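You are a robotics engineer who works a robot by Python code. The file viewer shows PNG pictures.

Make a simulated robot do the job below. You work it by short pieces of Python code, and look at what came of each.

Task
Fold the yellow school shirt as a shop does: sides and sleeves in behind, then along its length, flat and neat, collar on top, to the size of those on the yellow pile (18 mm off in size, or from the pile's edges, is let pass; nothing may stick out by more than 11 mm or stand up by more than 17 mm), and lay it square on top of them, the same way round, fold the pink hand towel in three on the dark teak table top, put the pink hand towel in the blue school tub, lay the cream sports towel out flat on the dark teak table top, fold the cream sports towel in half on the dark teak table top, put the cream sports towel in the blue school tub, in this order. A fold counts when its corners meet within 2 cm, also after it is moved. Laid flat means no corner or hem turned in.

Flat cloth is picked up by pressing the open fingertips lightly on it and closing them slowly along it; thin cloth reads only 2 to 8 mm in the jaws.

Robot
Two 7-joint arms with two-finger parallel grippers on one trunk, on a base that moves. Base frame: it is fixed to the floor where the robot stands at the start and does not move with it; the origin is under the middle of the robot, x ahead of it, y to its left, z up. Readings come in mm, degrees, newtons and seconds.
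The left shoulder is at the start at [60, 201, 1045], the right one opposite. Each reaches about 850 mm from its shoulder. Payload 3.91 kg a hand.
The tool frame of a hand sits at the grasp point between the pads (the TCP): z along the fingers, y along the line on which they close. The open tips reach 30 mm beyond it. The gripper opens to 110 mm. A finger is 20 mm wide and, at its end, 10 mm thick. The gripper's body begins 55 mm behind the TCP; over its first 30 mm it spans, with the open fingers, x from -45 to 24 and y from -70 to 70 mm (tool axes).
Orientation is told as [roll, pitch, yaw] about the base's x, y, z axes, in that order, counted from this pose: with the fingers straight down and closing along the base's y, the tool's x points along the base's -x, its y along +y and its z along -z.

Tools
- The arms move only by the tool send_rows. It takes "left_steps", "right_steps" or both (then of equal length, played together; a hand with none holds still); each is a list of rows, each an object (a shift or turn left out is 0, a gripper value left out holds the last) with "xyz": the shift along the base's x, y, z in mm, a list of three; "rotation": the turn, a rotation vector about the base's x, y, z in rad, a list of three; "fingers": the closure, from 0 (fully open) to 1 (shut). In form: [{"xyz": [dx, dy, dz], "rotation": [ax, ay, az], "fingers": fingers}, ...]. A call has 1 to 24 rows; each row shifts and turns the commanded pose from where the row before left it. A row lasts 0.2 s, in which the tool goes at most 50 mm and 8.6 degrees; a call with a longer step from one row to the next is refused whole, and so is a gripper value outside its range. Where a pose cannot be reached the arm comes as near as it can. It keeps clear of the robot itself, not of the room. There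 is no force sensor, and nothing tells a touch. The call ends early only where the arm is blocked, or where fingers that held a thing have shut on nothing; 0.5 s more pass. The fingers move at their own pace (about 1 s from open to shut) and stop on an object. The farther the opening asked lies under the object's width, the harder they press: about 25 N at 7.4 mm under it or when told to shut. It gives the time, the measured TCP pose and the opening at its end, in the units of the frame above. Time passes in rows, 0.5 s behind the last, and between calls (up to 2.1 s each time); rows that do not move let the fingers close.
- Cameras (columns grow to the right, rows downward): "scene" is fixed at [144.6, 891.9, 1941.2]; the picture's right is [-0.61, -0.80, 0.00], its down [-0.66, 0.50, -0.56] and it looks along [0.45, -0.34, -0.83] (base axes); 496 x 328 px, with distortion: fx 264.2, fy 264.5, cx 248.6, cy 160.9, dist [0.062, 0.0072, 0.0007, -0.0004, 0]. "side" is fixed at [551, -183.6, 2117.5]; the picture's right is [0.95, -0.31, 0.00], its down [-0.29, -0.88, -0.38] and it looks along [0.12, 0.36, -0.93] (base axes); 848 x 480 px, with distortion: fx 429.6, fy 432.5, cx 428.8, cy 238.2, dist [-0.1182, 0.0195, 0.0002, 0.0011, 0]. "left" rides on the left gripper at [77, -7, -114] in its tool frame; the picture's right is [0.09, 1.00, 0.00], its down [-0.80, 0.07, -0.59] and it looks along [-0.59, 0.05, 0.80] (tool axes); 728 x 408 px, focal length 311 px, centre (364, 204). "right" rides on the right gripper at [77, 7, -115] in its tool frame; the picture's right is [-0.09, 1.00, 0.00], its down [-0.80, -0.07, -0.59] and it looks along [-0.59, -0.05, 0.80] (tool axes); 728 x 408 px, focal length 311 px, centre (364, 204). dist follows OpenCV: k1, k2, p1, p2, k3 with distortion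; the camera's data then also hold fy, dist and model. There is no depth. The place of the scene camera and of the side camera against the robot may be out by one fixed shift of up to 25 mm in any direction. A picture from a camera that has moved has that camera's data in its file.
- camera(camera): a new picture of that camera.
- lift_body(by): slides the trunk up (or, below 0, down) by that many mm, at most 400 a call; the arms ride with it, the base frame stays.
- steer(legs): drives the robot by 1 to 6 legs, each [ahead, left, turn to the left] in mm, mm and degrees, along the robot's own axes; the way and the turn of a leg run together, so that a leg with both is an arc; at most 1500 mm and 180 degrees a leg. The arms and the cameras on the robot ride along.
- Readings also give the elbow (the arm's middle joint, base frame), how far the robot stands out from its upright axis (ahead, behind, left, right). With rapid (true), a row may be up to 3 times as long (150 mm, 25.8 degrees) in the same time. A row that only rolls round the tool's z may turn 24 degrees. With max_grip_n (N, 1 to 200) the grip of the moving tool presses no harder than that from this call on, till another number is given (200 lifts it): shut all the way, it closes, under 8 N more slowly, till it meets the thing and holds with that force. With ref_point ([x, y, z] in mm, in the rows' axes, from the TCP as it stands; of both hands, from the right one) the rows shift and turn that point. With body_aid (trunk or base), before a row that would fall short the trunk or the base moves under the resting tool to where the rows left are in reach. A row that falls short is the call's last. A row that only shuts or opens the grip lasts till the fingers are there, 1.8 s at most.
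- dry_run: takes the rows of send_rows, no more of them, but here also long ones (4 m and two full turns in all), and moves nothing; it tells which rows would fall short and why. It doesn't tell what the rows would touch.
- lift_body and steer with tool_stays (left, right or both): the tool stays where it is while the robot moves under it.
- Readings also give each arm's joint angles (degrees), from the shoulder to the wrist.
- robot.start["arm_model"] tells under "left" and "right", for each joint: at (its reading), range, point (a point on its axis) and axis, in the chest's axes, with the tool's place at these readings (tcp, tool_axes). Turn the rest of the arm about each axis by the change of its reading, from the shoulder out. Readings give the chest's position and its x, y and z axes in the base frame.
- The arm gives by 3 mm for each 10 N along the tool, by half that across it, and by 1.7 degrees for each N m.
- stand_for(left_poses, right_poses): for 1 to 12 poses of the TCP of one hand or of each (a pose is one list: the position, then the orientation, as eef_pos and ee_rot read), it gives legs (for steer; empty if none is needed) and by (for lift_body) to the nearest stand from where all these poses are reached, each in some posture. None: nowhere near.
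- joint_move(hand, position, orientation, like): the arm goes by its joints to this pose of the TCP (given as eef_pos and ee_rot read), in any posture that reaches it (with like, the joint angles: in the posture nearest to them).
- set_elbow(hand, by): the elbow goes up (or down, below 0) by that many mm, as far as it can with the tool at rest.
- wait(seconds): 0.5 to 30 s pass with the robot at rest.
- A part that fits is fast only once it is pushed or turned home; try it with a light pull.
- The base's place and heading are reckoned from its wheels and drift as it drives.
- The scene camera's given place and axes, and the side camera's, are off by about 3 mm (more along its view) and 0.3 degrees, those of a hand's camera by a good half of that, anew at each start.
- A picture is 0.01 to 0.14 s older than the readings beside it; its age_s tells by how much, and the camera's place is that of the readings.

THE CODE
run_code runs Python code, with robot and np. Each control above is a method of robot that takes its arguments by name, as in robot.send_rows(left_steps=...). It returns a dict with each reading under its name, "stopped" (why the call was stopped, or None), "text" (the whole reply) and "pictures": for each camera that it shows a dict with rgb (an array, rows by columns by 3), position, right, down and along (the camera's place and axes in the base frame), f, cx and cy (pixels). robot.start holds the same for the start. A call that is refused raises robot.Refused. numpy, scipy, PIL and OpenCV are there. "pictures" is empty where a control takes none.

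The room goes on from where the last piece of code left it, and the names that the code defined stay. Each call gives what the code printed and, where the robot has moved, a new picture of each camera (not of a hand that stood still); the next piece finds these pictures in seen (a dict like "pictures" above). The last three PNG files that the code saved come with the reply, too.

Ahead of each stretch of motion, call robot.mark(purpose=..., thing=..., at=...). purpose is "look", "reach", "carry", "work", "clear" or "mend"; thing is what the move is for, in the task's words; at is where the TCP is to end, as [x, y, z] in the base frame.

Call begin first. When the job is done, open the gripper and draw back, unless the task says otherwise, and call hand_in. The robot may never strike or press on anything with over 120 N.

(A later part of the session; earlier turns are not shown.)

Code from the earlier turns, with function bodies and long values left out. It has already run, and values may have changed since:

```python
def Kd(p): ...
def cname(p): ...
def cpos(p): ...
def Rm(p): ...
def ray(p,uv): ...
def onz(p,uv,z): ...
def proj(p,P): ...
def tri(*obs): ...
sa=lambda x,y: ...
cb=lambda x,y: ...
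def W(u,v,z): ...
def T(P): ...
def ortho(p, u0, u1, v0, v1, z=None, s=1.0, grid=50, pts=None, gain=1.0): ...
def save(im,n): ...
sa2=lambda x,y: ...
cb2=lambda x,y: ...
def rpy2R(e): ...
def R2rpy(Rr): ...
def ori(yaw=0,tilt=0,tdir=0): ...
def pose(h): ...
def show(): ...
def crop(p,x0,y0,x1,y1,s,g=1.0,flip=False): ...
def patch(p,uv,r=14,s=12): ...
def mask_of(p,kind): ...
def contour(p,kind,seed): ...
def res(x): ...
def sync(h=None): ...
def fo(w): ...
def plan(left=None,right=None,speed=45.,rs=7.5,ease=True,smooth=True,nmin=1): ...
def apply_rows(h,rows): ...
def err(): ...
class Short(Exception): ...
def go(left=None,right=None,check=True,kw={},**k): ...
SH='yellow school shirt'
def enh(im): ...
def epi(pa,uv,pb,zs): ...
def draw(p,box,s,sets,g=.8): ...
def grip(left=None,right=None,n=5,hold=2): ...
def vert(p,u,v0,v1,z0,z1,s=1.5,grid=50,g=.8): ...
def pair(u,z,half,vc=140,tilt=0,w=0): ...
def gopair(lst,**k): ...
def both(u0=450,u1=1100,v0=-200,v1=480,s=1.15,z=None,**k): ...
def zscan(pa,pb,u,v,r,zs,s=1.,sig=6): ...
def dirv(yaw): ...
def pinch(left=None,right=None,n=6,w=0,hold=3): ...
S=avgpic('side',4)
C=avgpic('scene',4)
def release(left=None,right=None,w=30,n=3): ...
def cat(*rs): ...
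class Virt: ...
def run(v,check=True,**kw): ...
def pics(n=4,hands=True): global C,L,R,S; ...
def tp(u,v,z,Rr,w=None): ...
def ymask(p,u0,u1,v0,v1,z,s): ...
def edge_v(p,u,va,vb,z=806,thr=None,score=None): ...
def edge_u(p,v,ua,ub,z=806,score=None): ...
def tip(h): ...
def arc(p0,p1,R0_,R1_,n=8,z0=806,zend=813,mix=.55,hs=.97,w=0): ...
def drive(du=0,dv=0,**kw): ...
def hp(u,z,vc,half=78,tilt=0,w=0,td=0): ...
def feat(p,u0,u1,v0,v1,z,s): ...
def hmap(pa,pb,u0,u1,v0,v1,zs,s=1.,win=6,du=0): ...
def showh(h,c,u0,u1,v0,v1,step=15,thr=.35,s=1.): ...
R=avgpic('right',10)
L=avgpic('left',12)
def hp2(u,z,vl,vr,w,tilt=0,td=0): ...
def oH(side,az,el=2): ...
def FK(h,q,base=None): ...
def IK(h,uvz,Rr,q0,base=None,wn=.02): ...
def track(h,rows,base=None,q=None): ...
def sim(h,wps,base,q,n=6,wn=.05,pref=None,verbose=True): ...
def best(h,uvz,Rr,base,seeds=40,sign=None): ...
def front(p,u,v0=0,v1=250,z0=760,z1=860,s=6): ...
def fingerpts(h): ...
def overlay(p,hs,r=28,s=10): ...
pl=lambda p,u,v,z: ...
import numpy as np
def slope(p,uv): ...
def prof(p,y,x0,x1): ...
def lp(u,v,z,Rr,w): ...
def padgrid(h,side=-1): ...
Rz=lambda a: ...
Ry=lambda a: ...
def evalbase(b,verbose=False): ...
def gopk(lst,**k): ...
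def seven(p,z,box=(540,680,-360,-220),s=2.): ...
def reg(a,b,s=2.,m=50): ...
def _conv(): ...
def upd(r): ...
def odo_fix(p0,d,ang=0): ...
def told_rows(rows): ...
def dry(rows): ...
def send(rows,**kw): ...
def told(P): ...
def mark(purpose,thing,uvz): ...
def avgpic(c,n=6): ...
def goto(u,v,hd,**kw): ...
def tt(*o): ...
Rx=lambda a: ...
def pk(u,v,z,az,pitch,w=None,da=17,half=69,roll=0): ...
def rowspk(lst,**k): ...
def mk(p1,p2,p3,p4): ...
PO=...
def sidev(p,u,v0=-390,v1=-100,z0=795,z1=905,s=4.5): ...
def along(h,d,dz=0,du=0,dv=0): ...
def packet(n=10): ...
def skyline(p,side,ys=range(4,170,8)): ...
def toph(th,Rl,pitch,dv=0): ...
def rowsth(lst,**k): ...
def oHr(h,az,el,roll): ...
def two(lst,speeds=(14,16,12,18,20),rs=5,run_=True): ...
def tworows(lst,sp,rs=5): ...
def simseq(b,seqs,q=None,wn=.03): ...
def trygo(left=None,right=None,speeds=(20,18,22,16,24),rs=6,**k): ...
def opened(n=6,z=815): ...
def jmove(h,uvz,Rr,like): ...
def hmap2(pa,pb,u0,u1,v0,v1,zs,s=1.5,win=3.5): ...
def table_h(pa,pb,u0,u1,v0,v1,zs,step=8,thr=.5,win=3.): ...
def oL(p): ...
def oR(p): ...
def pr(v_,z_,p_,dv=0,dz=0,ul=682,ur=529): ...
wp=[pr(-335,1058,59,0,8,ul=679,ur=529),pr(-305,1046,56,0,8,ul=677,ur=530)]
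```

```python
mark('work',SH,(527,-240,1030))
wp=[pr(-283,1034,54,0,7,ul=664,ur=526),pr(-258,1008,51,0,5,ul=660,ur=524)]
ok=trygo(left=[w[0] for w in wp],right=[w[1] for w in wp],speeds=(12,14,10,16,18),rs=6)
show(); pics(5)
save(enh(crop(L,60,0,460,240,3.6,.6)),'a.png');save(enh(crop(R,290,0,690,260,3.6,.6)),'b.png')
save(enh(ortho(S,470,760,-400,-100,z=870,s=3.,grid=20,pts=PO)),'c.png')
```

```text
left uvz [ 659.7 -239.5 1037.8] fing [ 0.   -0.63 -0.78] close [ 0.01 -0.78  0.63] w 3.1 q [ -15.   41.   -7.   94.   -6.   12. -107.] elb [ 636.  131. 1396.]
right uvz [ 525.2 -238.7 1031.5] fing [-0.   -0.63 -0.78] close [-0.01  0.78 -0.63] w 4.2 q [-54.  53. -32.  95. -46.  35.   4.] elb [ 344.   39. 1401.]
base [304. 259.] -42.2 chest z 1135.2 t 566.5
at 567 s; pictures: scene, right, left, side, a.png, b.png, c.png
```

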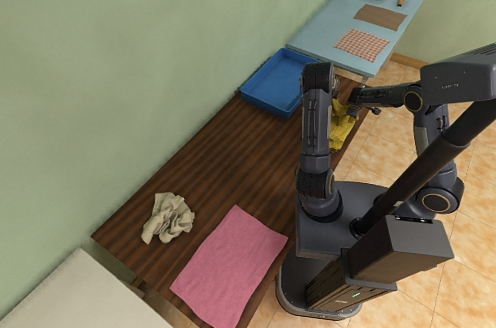

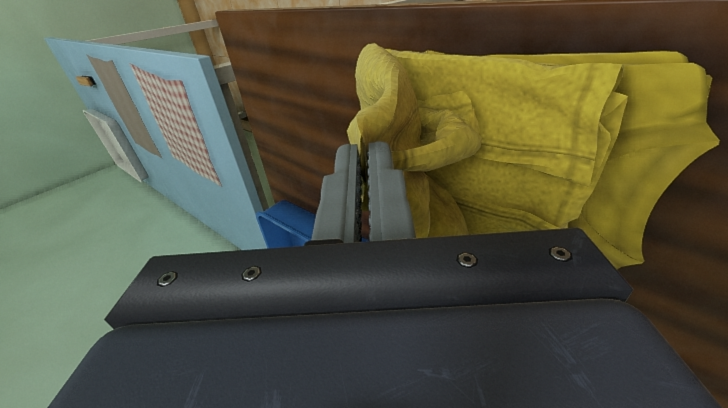

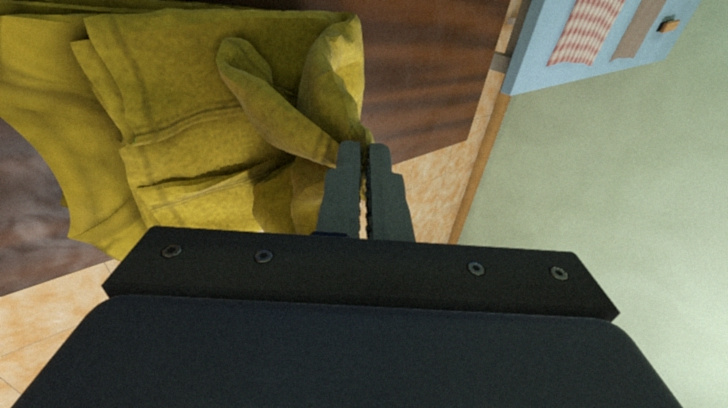

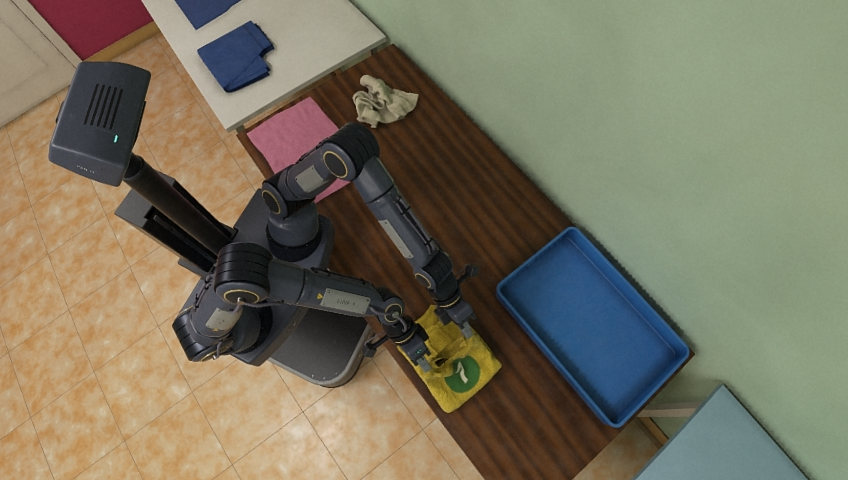

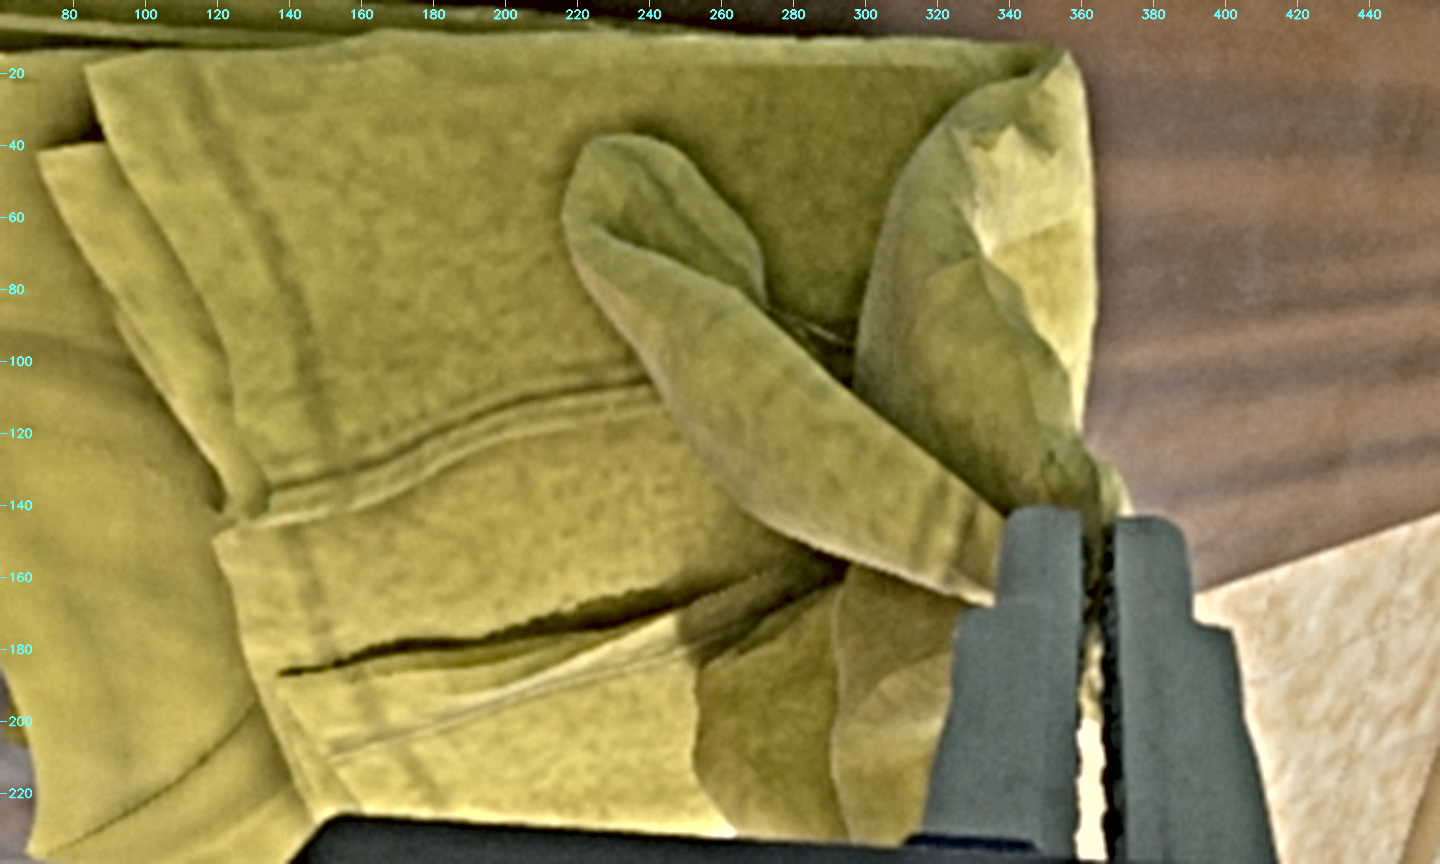

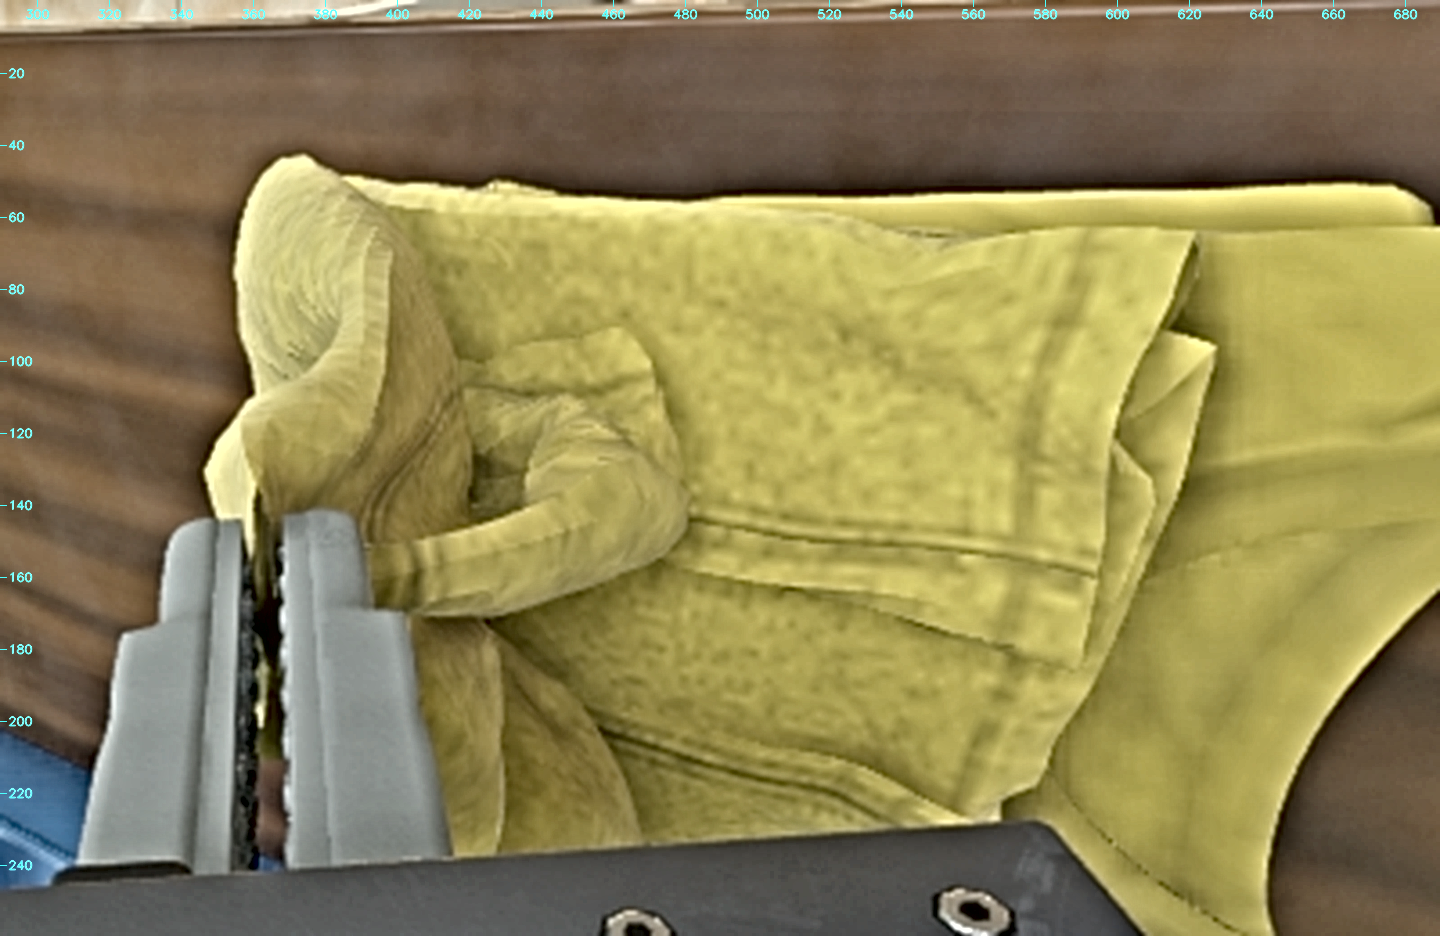

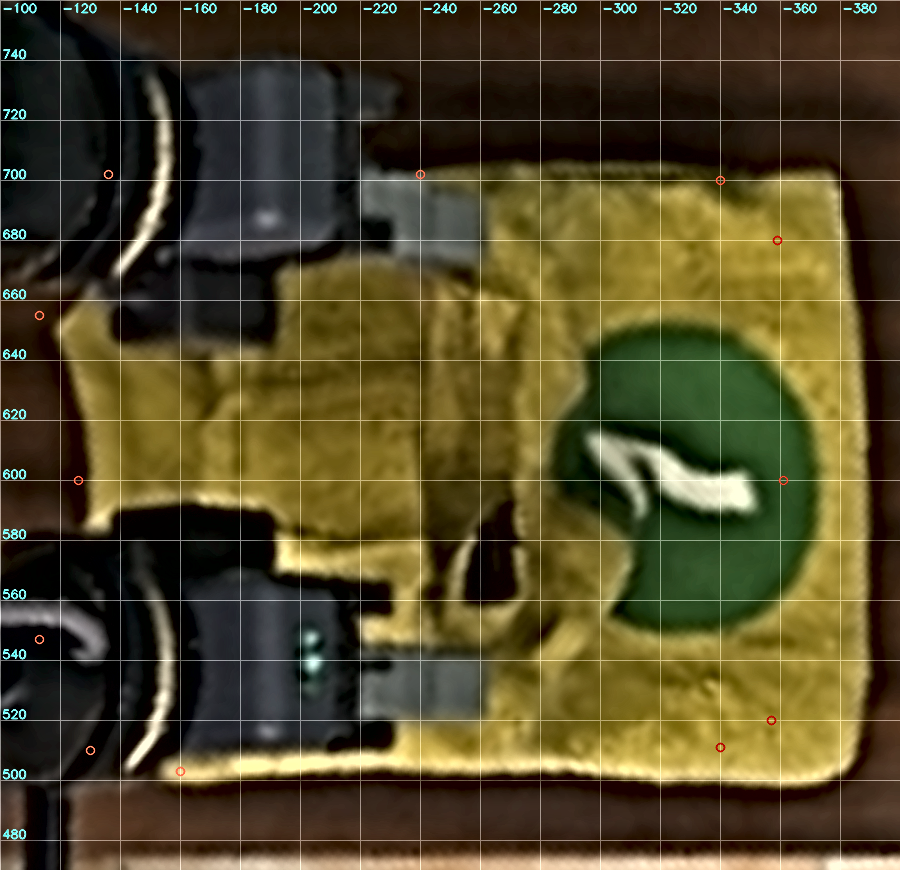

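```python
mark('work',SH,(528,-160,960))
wp=[pr(-218,974,47,0,3,ul=674,ur=526),pr(-178,938,42,2,2,ul=681,ur=527)]
ok=trygo(left=[w[0] for w in wp],right=[w[1] for w in wp],speeds=(14,12,10,16,18),rs=6)
show(); pics(5)
save(enh(crop(L,100,0,500,240,3.6,.6)),'a.png');save(enh(crop(R,240,0,640,260,3.6,.6)),'b.png')
save(enh(ortho(S,470,760,-400,-100,z=875,s=3.,grid=20,pts=PO)),'c.png')
```

```text
left uvz [ 680.9 -153.8  961.6] fing [ 0.01 -0.74 -0.67] close [ 0.   -0.67  0.74] w 3.1 q [  10.   41.    8.  115.  -13.  -17. -117.] elb [ 717.  166. 1361.]
right uvz [ 528.2 -155.3  958. ] fing [-0.01 -0.74 -0.67] close [-0.01  0.67 -0.74] w 4.2 q [-74.  72. -42. 105. -50.  26.  33.] elb [ 414.  156. 1341.]
base [304. 259.] -42.2 chest z 1135.7 t 569.1
at 571 s; pictures: scene, right, left, side, a.png, b.png, c.png
```

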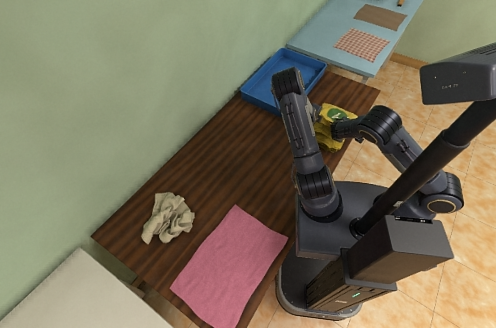

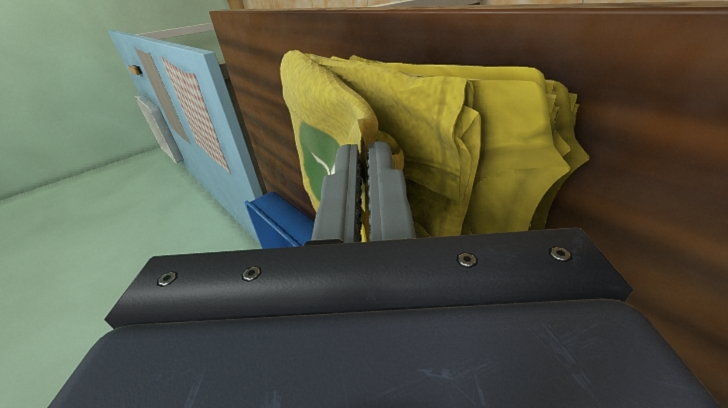

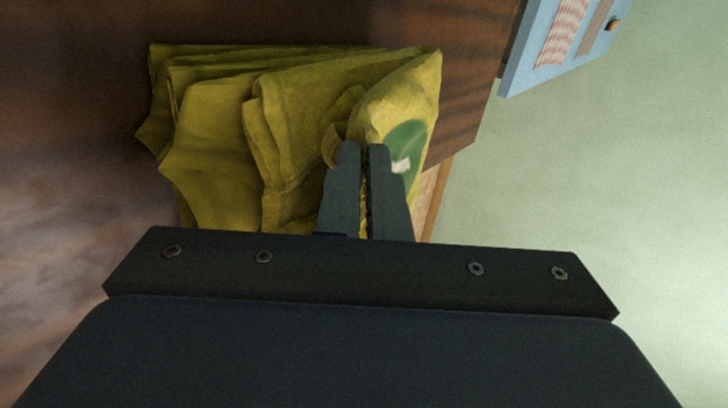

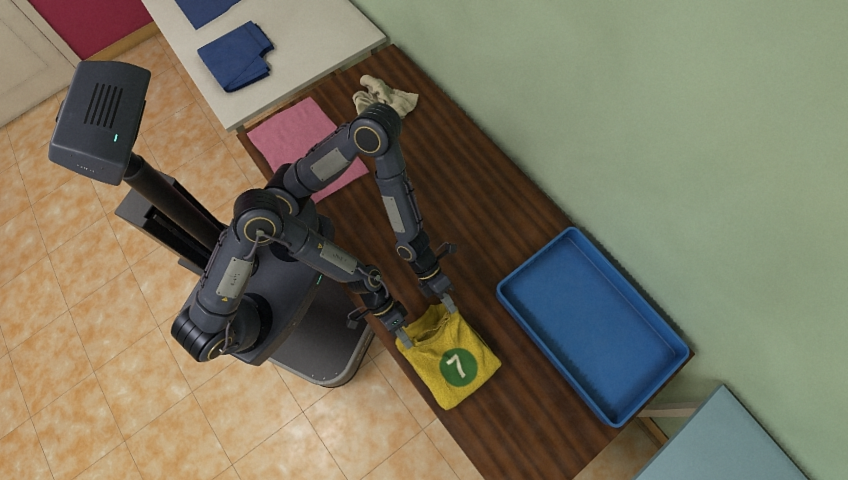

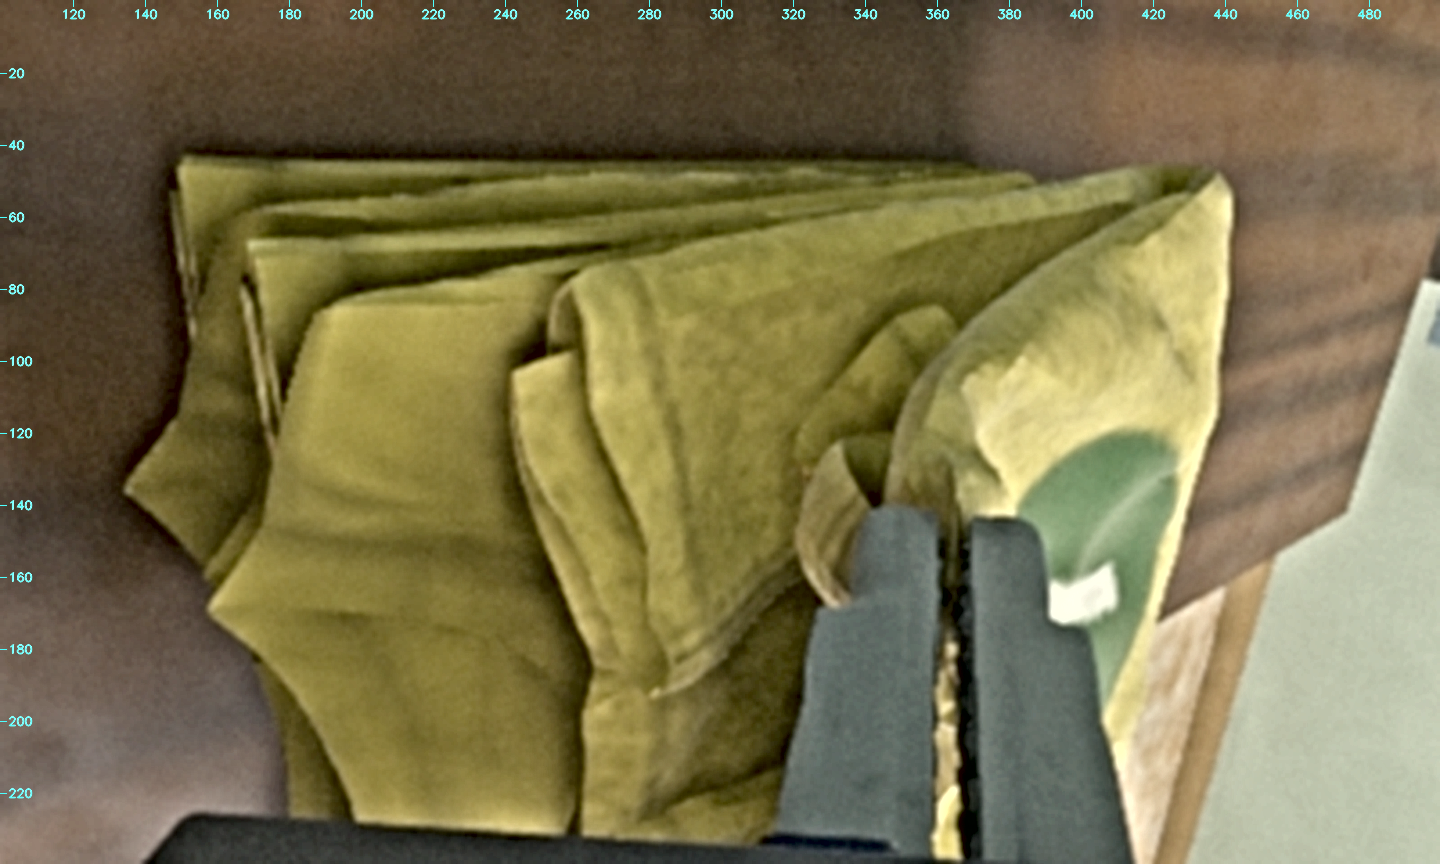

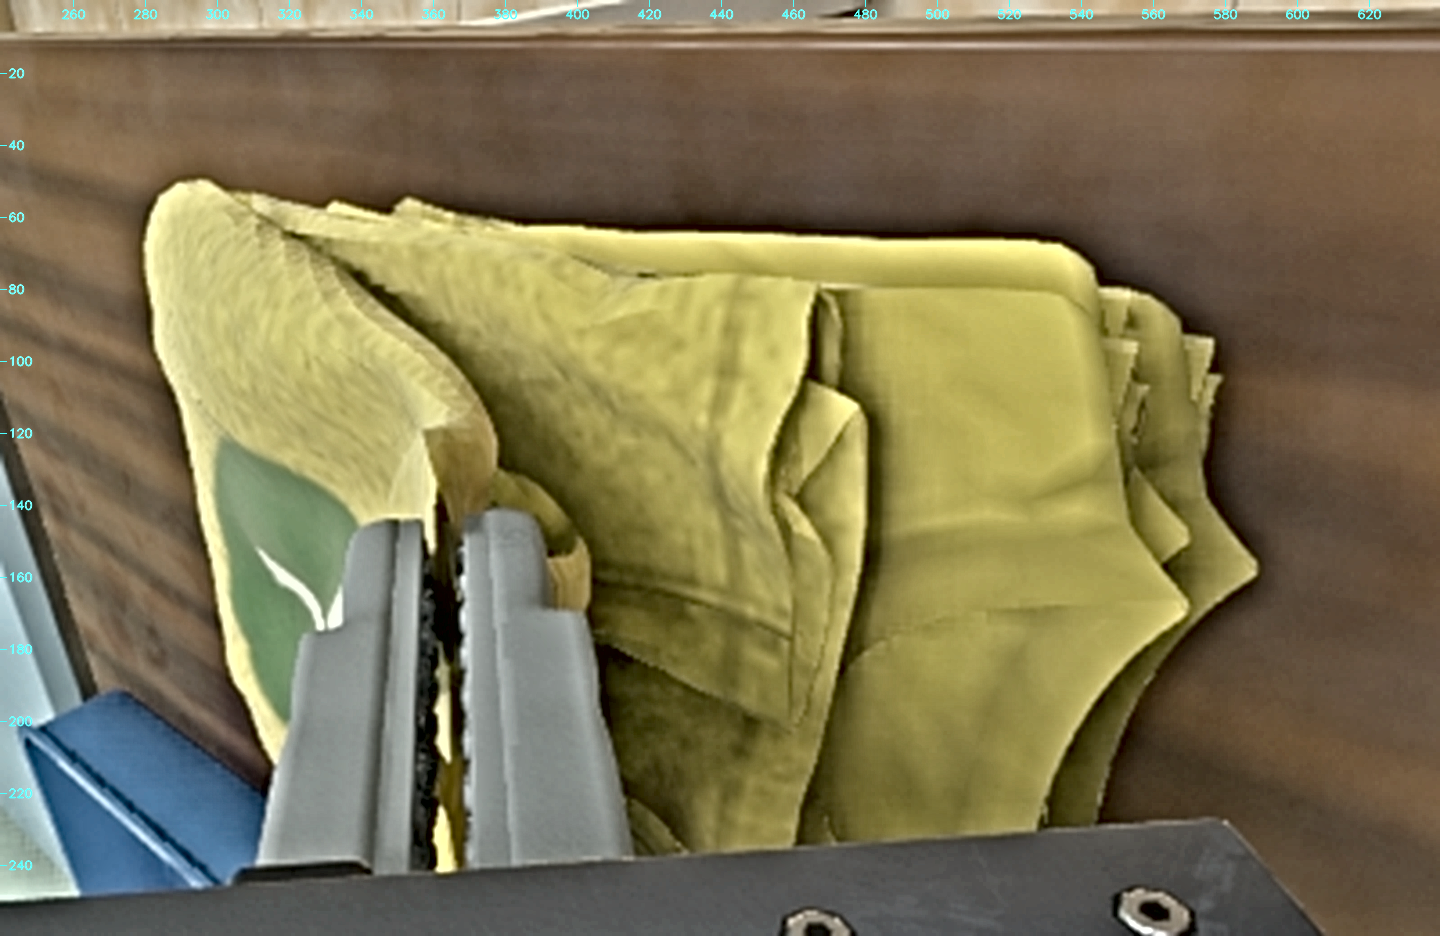

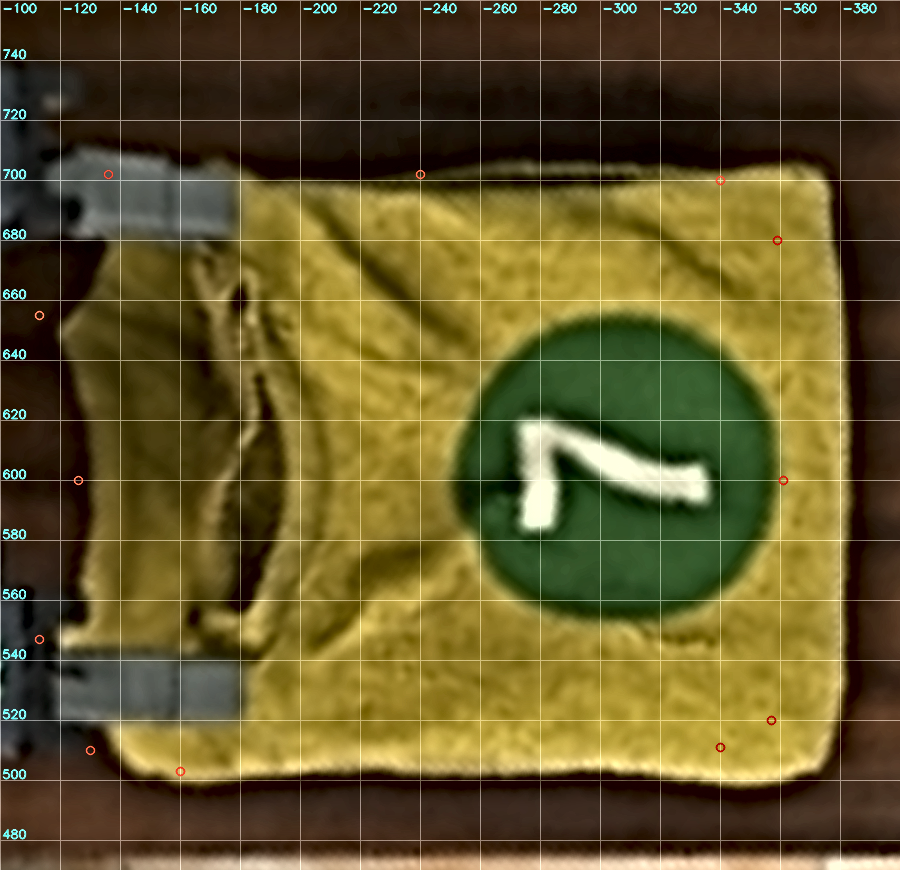

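```python
mark('work',SH,(528,-110,905))
wp=[pr(-153,910,38,1,1,ul=683,ur=526),pr(-135,888,35,1,0,ul=683,ur=526)]
ok=trygo(left=[w[0] for w in wp],right=[w[1] for w in wp],speeds=(11,12,10,14,16),rs=6)
show(); pics(6)
save(np.hstack([enh(crop(L,230,0,480,240,3.,.6)),enh(crop(R,240,0,490,240,3.,.6))]),'b.png')
save(enh(ortho(S,470,740,-400,-80,z=872,s=3.3,grid=20,pts=PO)),'c.png')
```

```text
left uvz [ 683.1 -110.1  906.1] fing [ 0.01 -0.81 -0.58] close [ 0.01 -0.58  0.81] w 3.1 q [  22.   50.   10.  121.  -26.  -36. -118.] elb [ 765.  169. 1305.]
right uvz [ 527.7 -109.9  904.9] fing [-0.   -0.82 -0.57] close [-0.01  0.58 -0.82] w 4.2 q [-85.  87. -42. 105. -47.  25.  48.] elb [ 437.  232. 1267.]
base [304. 259.] -42.2 chest z 1135.6 t 572.9
at 584 s; pictures: scene, right, left, side, b.png, c.png
```

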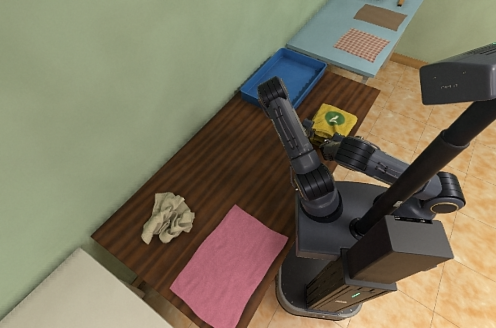

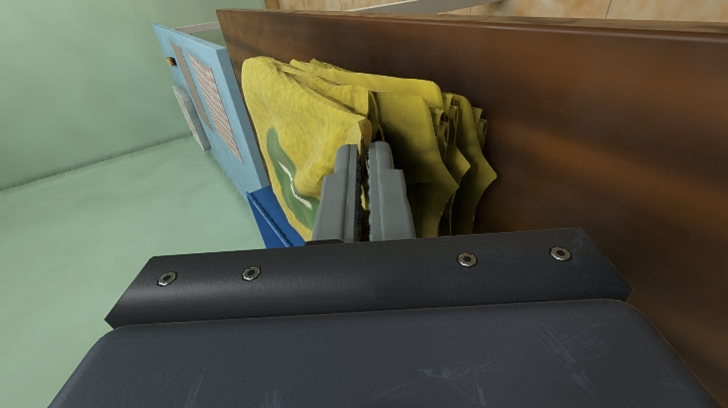

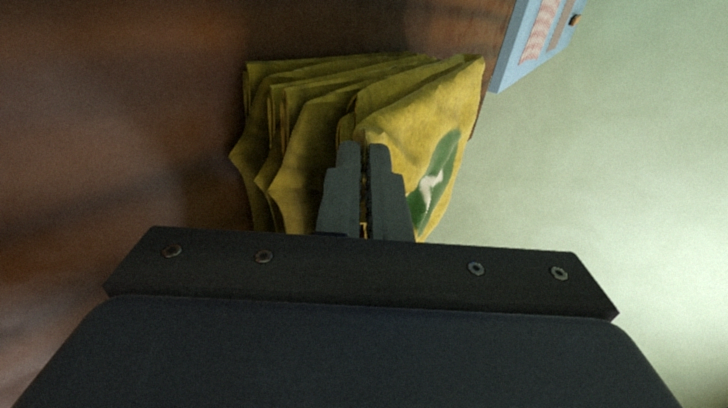

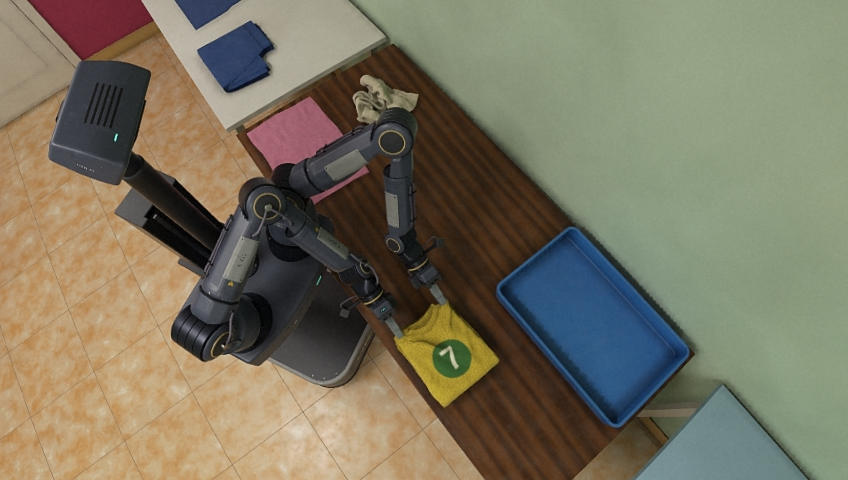

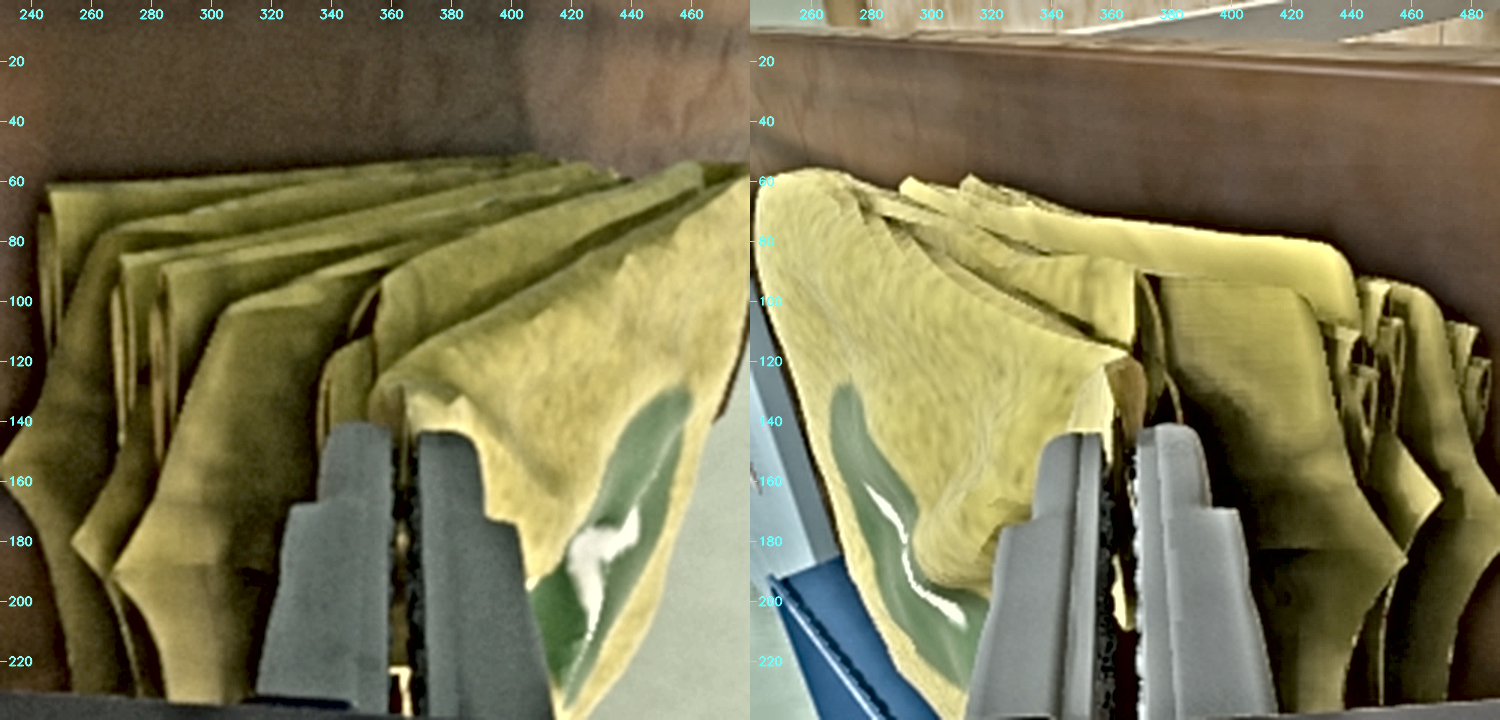

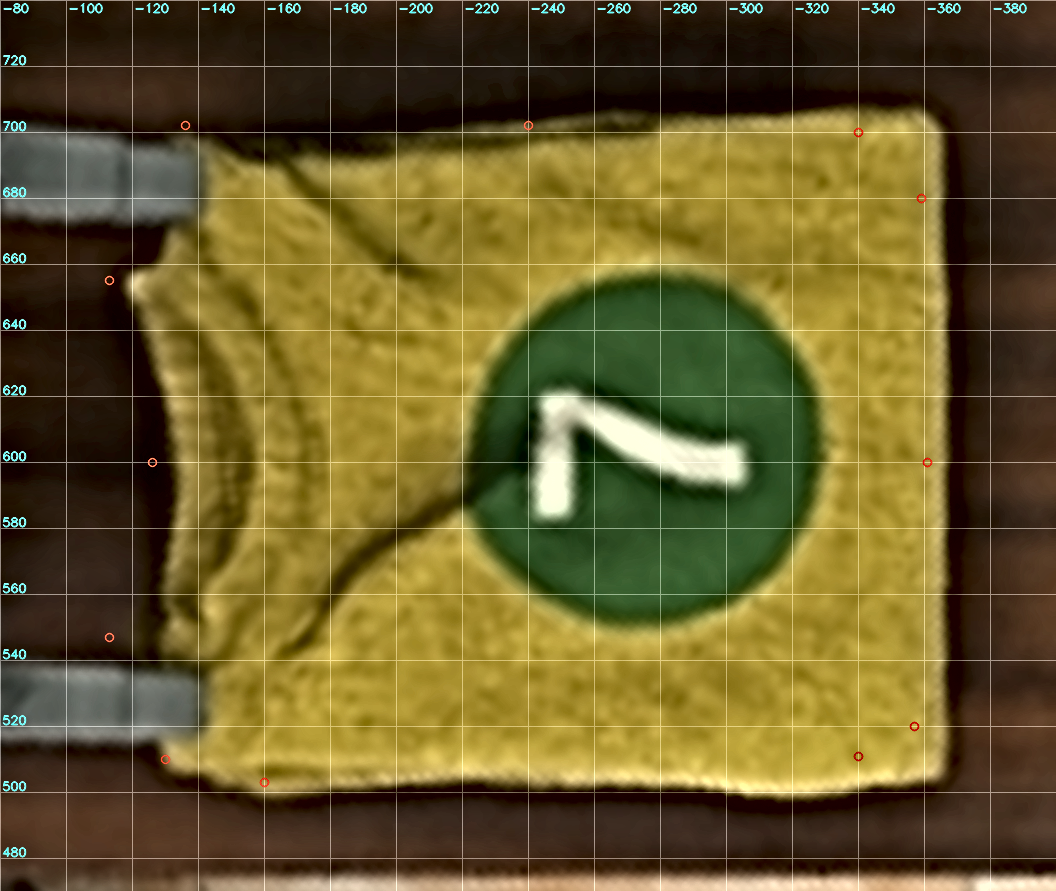

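```python
show()
pics(8)
h_,c_=hmap(S,C,490,715,-370,-110,list(np.arange(845,915,2.)),du=-5,win=5)
showh(h_,c_,490,715,-370,-110,step=12)
def table_h2(pa,pb,u0,u1,v0,v1,zs,step=10,thr=.5,win=3.):
    h_,c_=hmap2(pa,pb,u0,u1,v0,v1,zs,win=win)
    print('    '+' '.join('%4d'%v for v in range(v1-4,v0,-step)))
    for u in range(u1-4,u0,-step):
        print(u,' '.join(('%4d'%(h_[int((u1-u)*1.5),int((v1-v)*1.5)]-802.5) if c_[int((u1-u)*1.5),int((v1-v)*1.5)]>thr else '   .') for v in range(v1-4,v0,-step)))
table_h2(S,R,500,660,-370,-130,list(np.arange(850,915,1.)),step=12,win=5,thr=.45)
table_h2(S,L,580,710,-370,-130,list(np.arange(850,915,1.)),step=12,win=5,thr=.45)
save(np.hstack([enh(crop(L,330,30,510,240,4.,.6)),enh(crop(R,220,30,400,240,4.,.6))]),'b.png')
```

```text
left uvz [ 683.1 -110.1  906.1] fing [ 0.01 -0.81 -0.58] close [ 0.01 -0.58  0.81] w 3.1 q [  22.   50.   10.  121.  -26.  -36. -118.] elb [ 765.  169. 1305.]
right uvz [ 527.7 -109.9  904.9] fing [-0.   -0.82 -0.57] close [-0.01  0.58 -0.82] w 4.2 q [-85.  87. -42. 105. -47.  25.  48.] elb [ 437.  232. 1267.]
base [304. 259.] -42.2 chest z 1135.6 t 572.9
      -110 -122 -134 -146 -158 -170 -182 -194 -206 -218 -230 -242 -254 -266 -278 -290 -302 -314 -326 -338 -350 -362
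 715     .    .    .    .    .    .    .    .    .    .    .    .    .    .    .    .    .    .   42   56   46   42
 703     .    .    .    .    .    .    .    .   68   62   56   90   74   58   72  100   96   82   76   70   48   66
 691     .    .    .    .    .    .    .    .   76   70   64   76   74   60   74  110   96   90   78   74   64   64
 679     .    .    .    .    .   64  104  100   86  110  110   78   74   78   80  110   76   76   72   92   66   66
 667     .    .    .    .   84   54    .  110   84    .   46   78   78   78   80   80   78   76   74    .   68   70
 655    42   42    .    .    .   56   82   84   84   86   82   80   80   82   84   76   80   84   78   74   70   68
 643     .   76    .   86   64   64   82   84   86   88   80   82   82   96   86   76   78   80   84    .   70   68
 631     .   72  102   84  100   80   82   82   82   78   80   84   84   86   84   94   76   72   76  102   72   68
 619     .    .   68   46   46   60   78   80    .   74   78   74   78   84   84   84   78   74   76   78   72   68
 607     .    .  100  102   78   78   78   72   72   74   76   44   62   84   80   80   76   76   76   78    .   68
 595     .    .  102  102   80   78   76    .   76   78   82   86   86   56   76   74   76   76   78   78    .   68
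 583     .    .  100  102   82   62   76   78   84   84   54   86   86    .   72   70   66   76   78   80   70   66
 571     .    .  100   64   84   64    .   86   88   88   42   88   86   86    .   74   74   76   78   80   68   66
 559     .    .    .    .    .  108   86   88   92    .   86   86   90   90   78   76   76   78   80    .   68   66
 547     .   54   42    .  108    .   88   92    .   82   86   84   84   84   80   78   80   80   78   64    .   66
 535     .    .   52    .    .    .   88    .   54   80   80   80   80   84   78   78   76   78   78    .   64   64
 523     .    .    .    .    .    .    .    .    .  102   78   78   76   76  100   76   78   78    .   42   48   66
 511     .    .    .    .    .    .  110  110  104   80   60   76   66   66   78   64   70   76   58   64   60   58
 499     .    .    .    .  110    .  110  108   80   62   56   50   66   50   42   50   60   60   60   68   64   58
    -134 -146 -158 -170 -182 -194 -206 -218 -230 -242 -254 -266 -278 -290 -302 -314 -326 -338 -350 -362
656    .    .    .    .    .    .    .    .    .    .   86   85   80   80   85    .   70   47    .   80
644    .    .    .    .    .    .    .    .    .   81   87   86   85   85   85   70    .   79    .   79
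632    .    .    .    .    .    .    .    .    .   82    .    .    .    .    .   81   81    .    .   78
620    .    .    .    .    .    .    .    .   82    .    .   86    .    .    .   81   81   81    .   79
608    .    .    .    .    .    .    .    .    .   96    .  102   64   79   79    .   86    .    .   80
596    .    .    .    .    .    .    .    .    .  102  106   95   81   82   93   93   82    .    .   79
584    .    .    .    .    .    .    .    .    .   90  106    .   81   83    .   82   82    .    .   79
572    .    .    .    .    .   88    .    .    .   90   90    .    .    .   80   81   81   59    .   79
560    .    .    .    .   89   88    .    .   89   91   91    .   85   65   63   79   79    .    .   80
548    .    .    .    .    .   88    .    .    .   91    .   87   87    .    .    .   90    .    .   80
536    .    .   98    .    .    .    .    .    .    .    .   86   87    .    .    .   80    .    .   80
524    .   79    .    .    .   56    .   75    .    .    .    .    .    .    .    .    .    .    .    .
512   86   85    .   78   82   82   82   80   78   77   76   48   49   61   60    .    .   62    .    .
    -134 -146 -158 -170 -182 -194 -206 -218 -230 -242 -254 -266 -278 -290 -302 -314 -326 -338 -350 -362
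706   69    .    .    .    .   48   49   51   52   53   54   73   55   74   73   72   71   70   69   68
694    .   88    .   66   65   72   79   71   72   72   72   72   73   74   73   71   70   70   68   71
682    .   61    .   68   78   74   75   76   77   78   78   77   77   77   76   76   77    .    .   72
670    .    .    .    .   77   81   82    .   78   81   81   81   80   80   76   76   77    .    .   75
658    .    .    .    .    .   87   82   83   82   81   81   80   81   81   80   81   88   80   77   77
646    .    .    .    .  104  104    .   59   83   82   81   80   81   82   83   82   82    .    .   78
634    .    .   74    .    .   93    .    .    .    .   82   81   81   49    .  110    .    .    .   77
622    .    .   79    .    .    .    .    .    .   48   82   83   51   50    .    .   79   79    .   77
610    .    .    .   71  107    .    .    .   97   78   84   83   50  101   76   77   79   79    .   76
598    .    .    .    .    .    .    .    .   97   67   88   82   80   79   77   78   55   80    .    .
586    .    .    .    .    .    .    .    .    .   95   89   88    .   79   79   80   81   81    .   78
at 600 s; pictures: b.png
```

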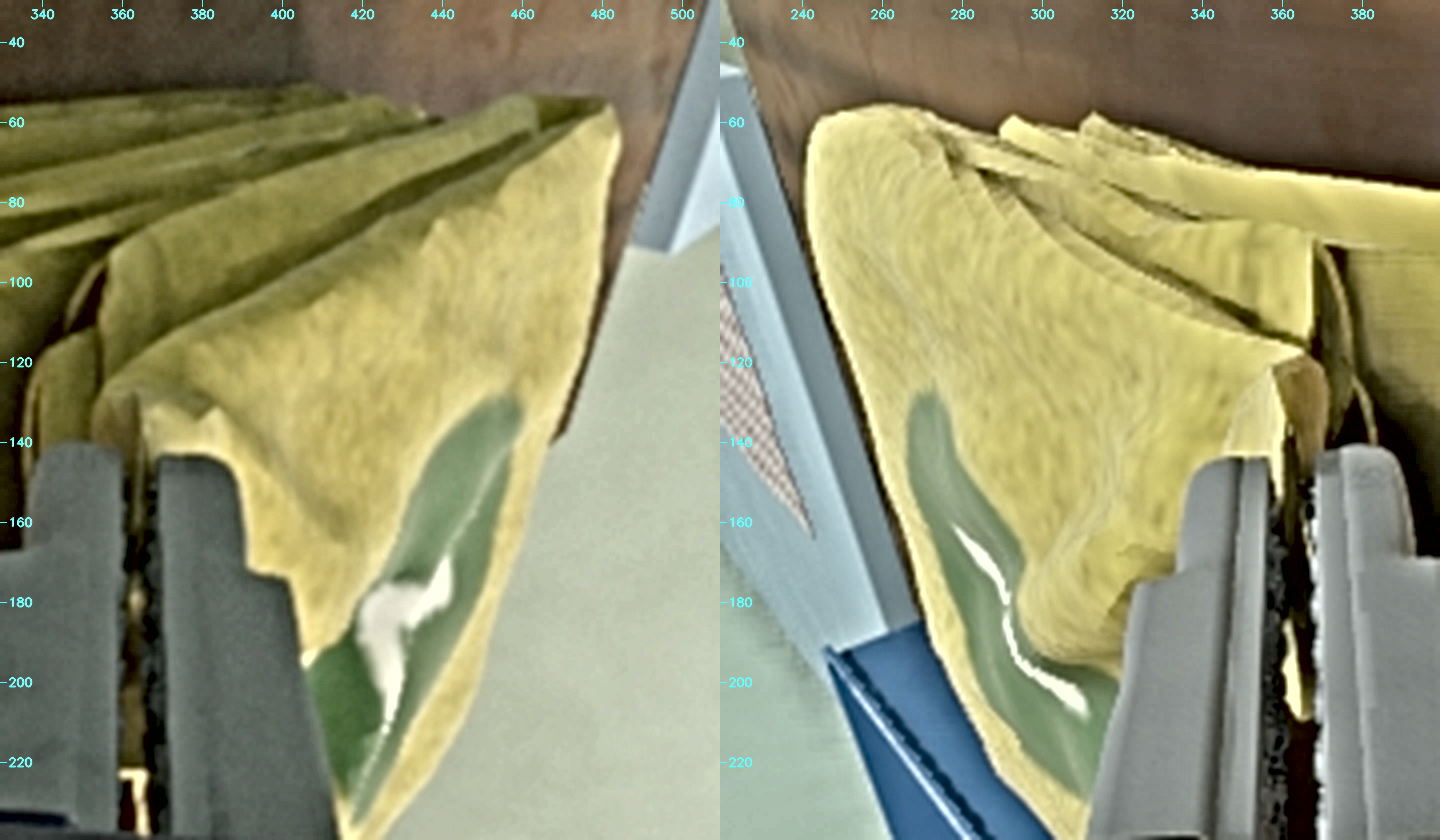

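```python
mark('work',SH,(525,-104,887))
wp=[pr(-131,880,33,1,0,ul=685,ur=524.5),pr(-129,871,31,1,0,ul=686,ur=523.5)]
ok=trygo(left=[w[0] for w in wp],right=[w[1] for w in wp],speeds=(7,8,6,10,12),rs=6)
show(); pics(6)
save(np.hstack([enh(crop(L,250,20,510,240,2.9,.6)),enh(crop(R,220,20,480,240,2.9,.6))]),'b.png')
save(enh(ortho(S,470,740,-400,-80,z=872,s=3.3,grid=20,pts=PO)),'c.png')
```

```text
left uvz [ 685.8 -102.8  888.4] fing [ 0.   -0.86 -0.52] close [ 0.01 -0.52  0.86] w 3.1 q [  27.   55.   10.  121.  -32.  -43. -118.] elb [ 784.  172. 1274.]
right uvz [ 524.5 -102.9  886.9] fing [-0.   -0.85 -0.52] close [-0.    0.52 -0.85] w 4.2 q [-85.  90. -38. 104. -55.  30.  59.] elb [ 444.  235. 1249.]
base [304. 259.] -42.2 chest z 1135.9 t 602.7
at 612 s; pictures: scene, right, left, side, b.png, c.png
```

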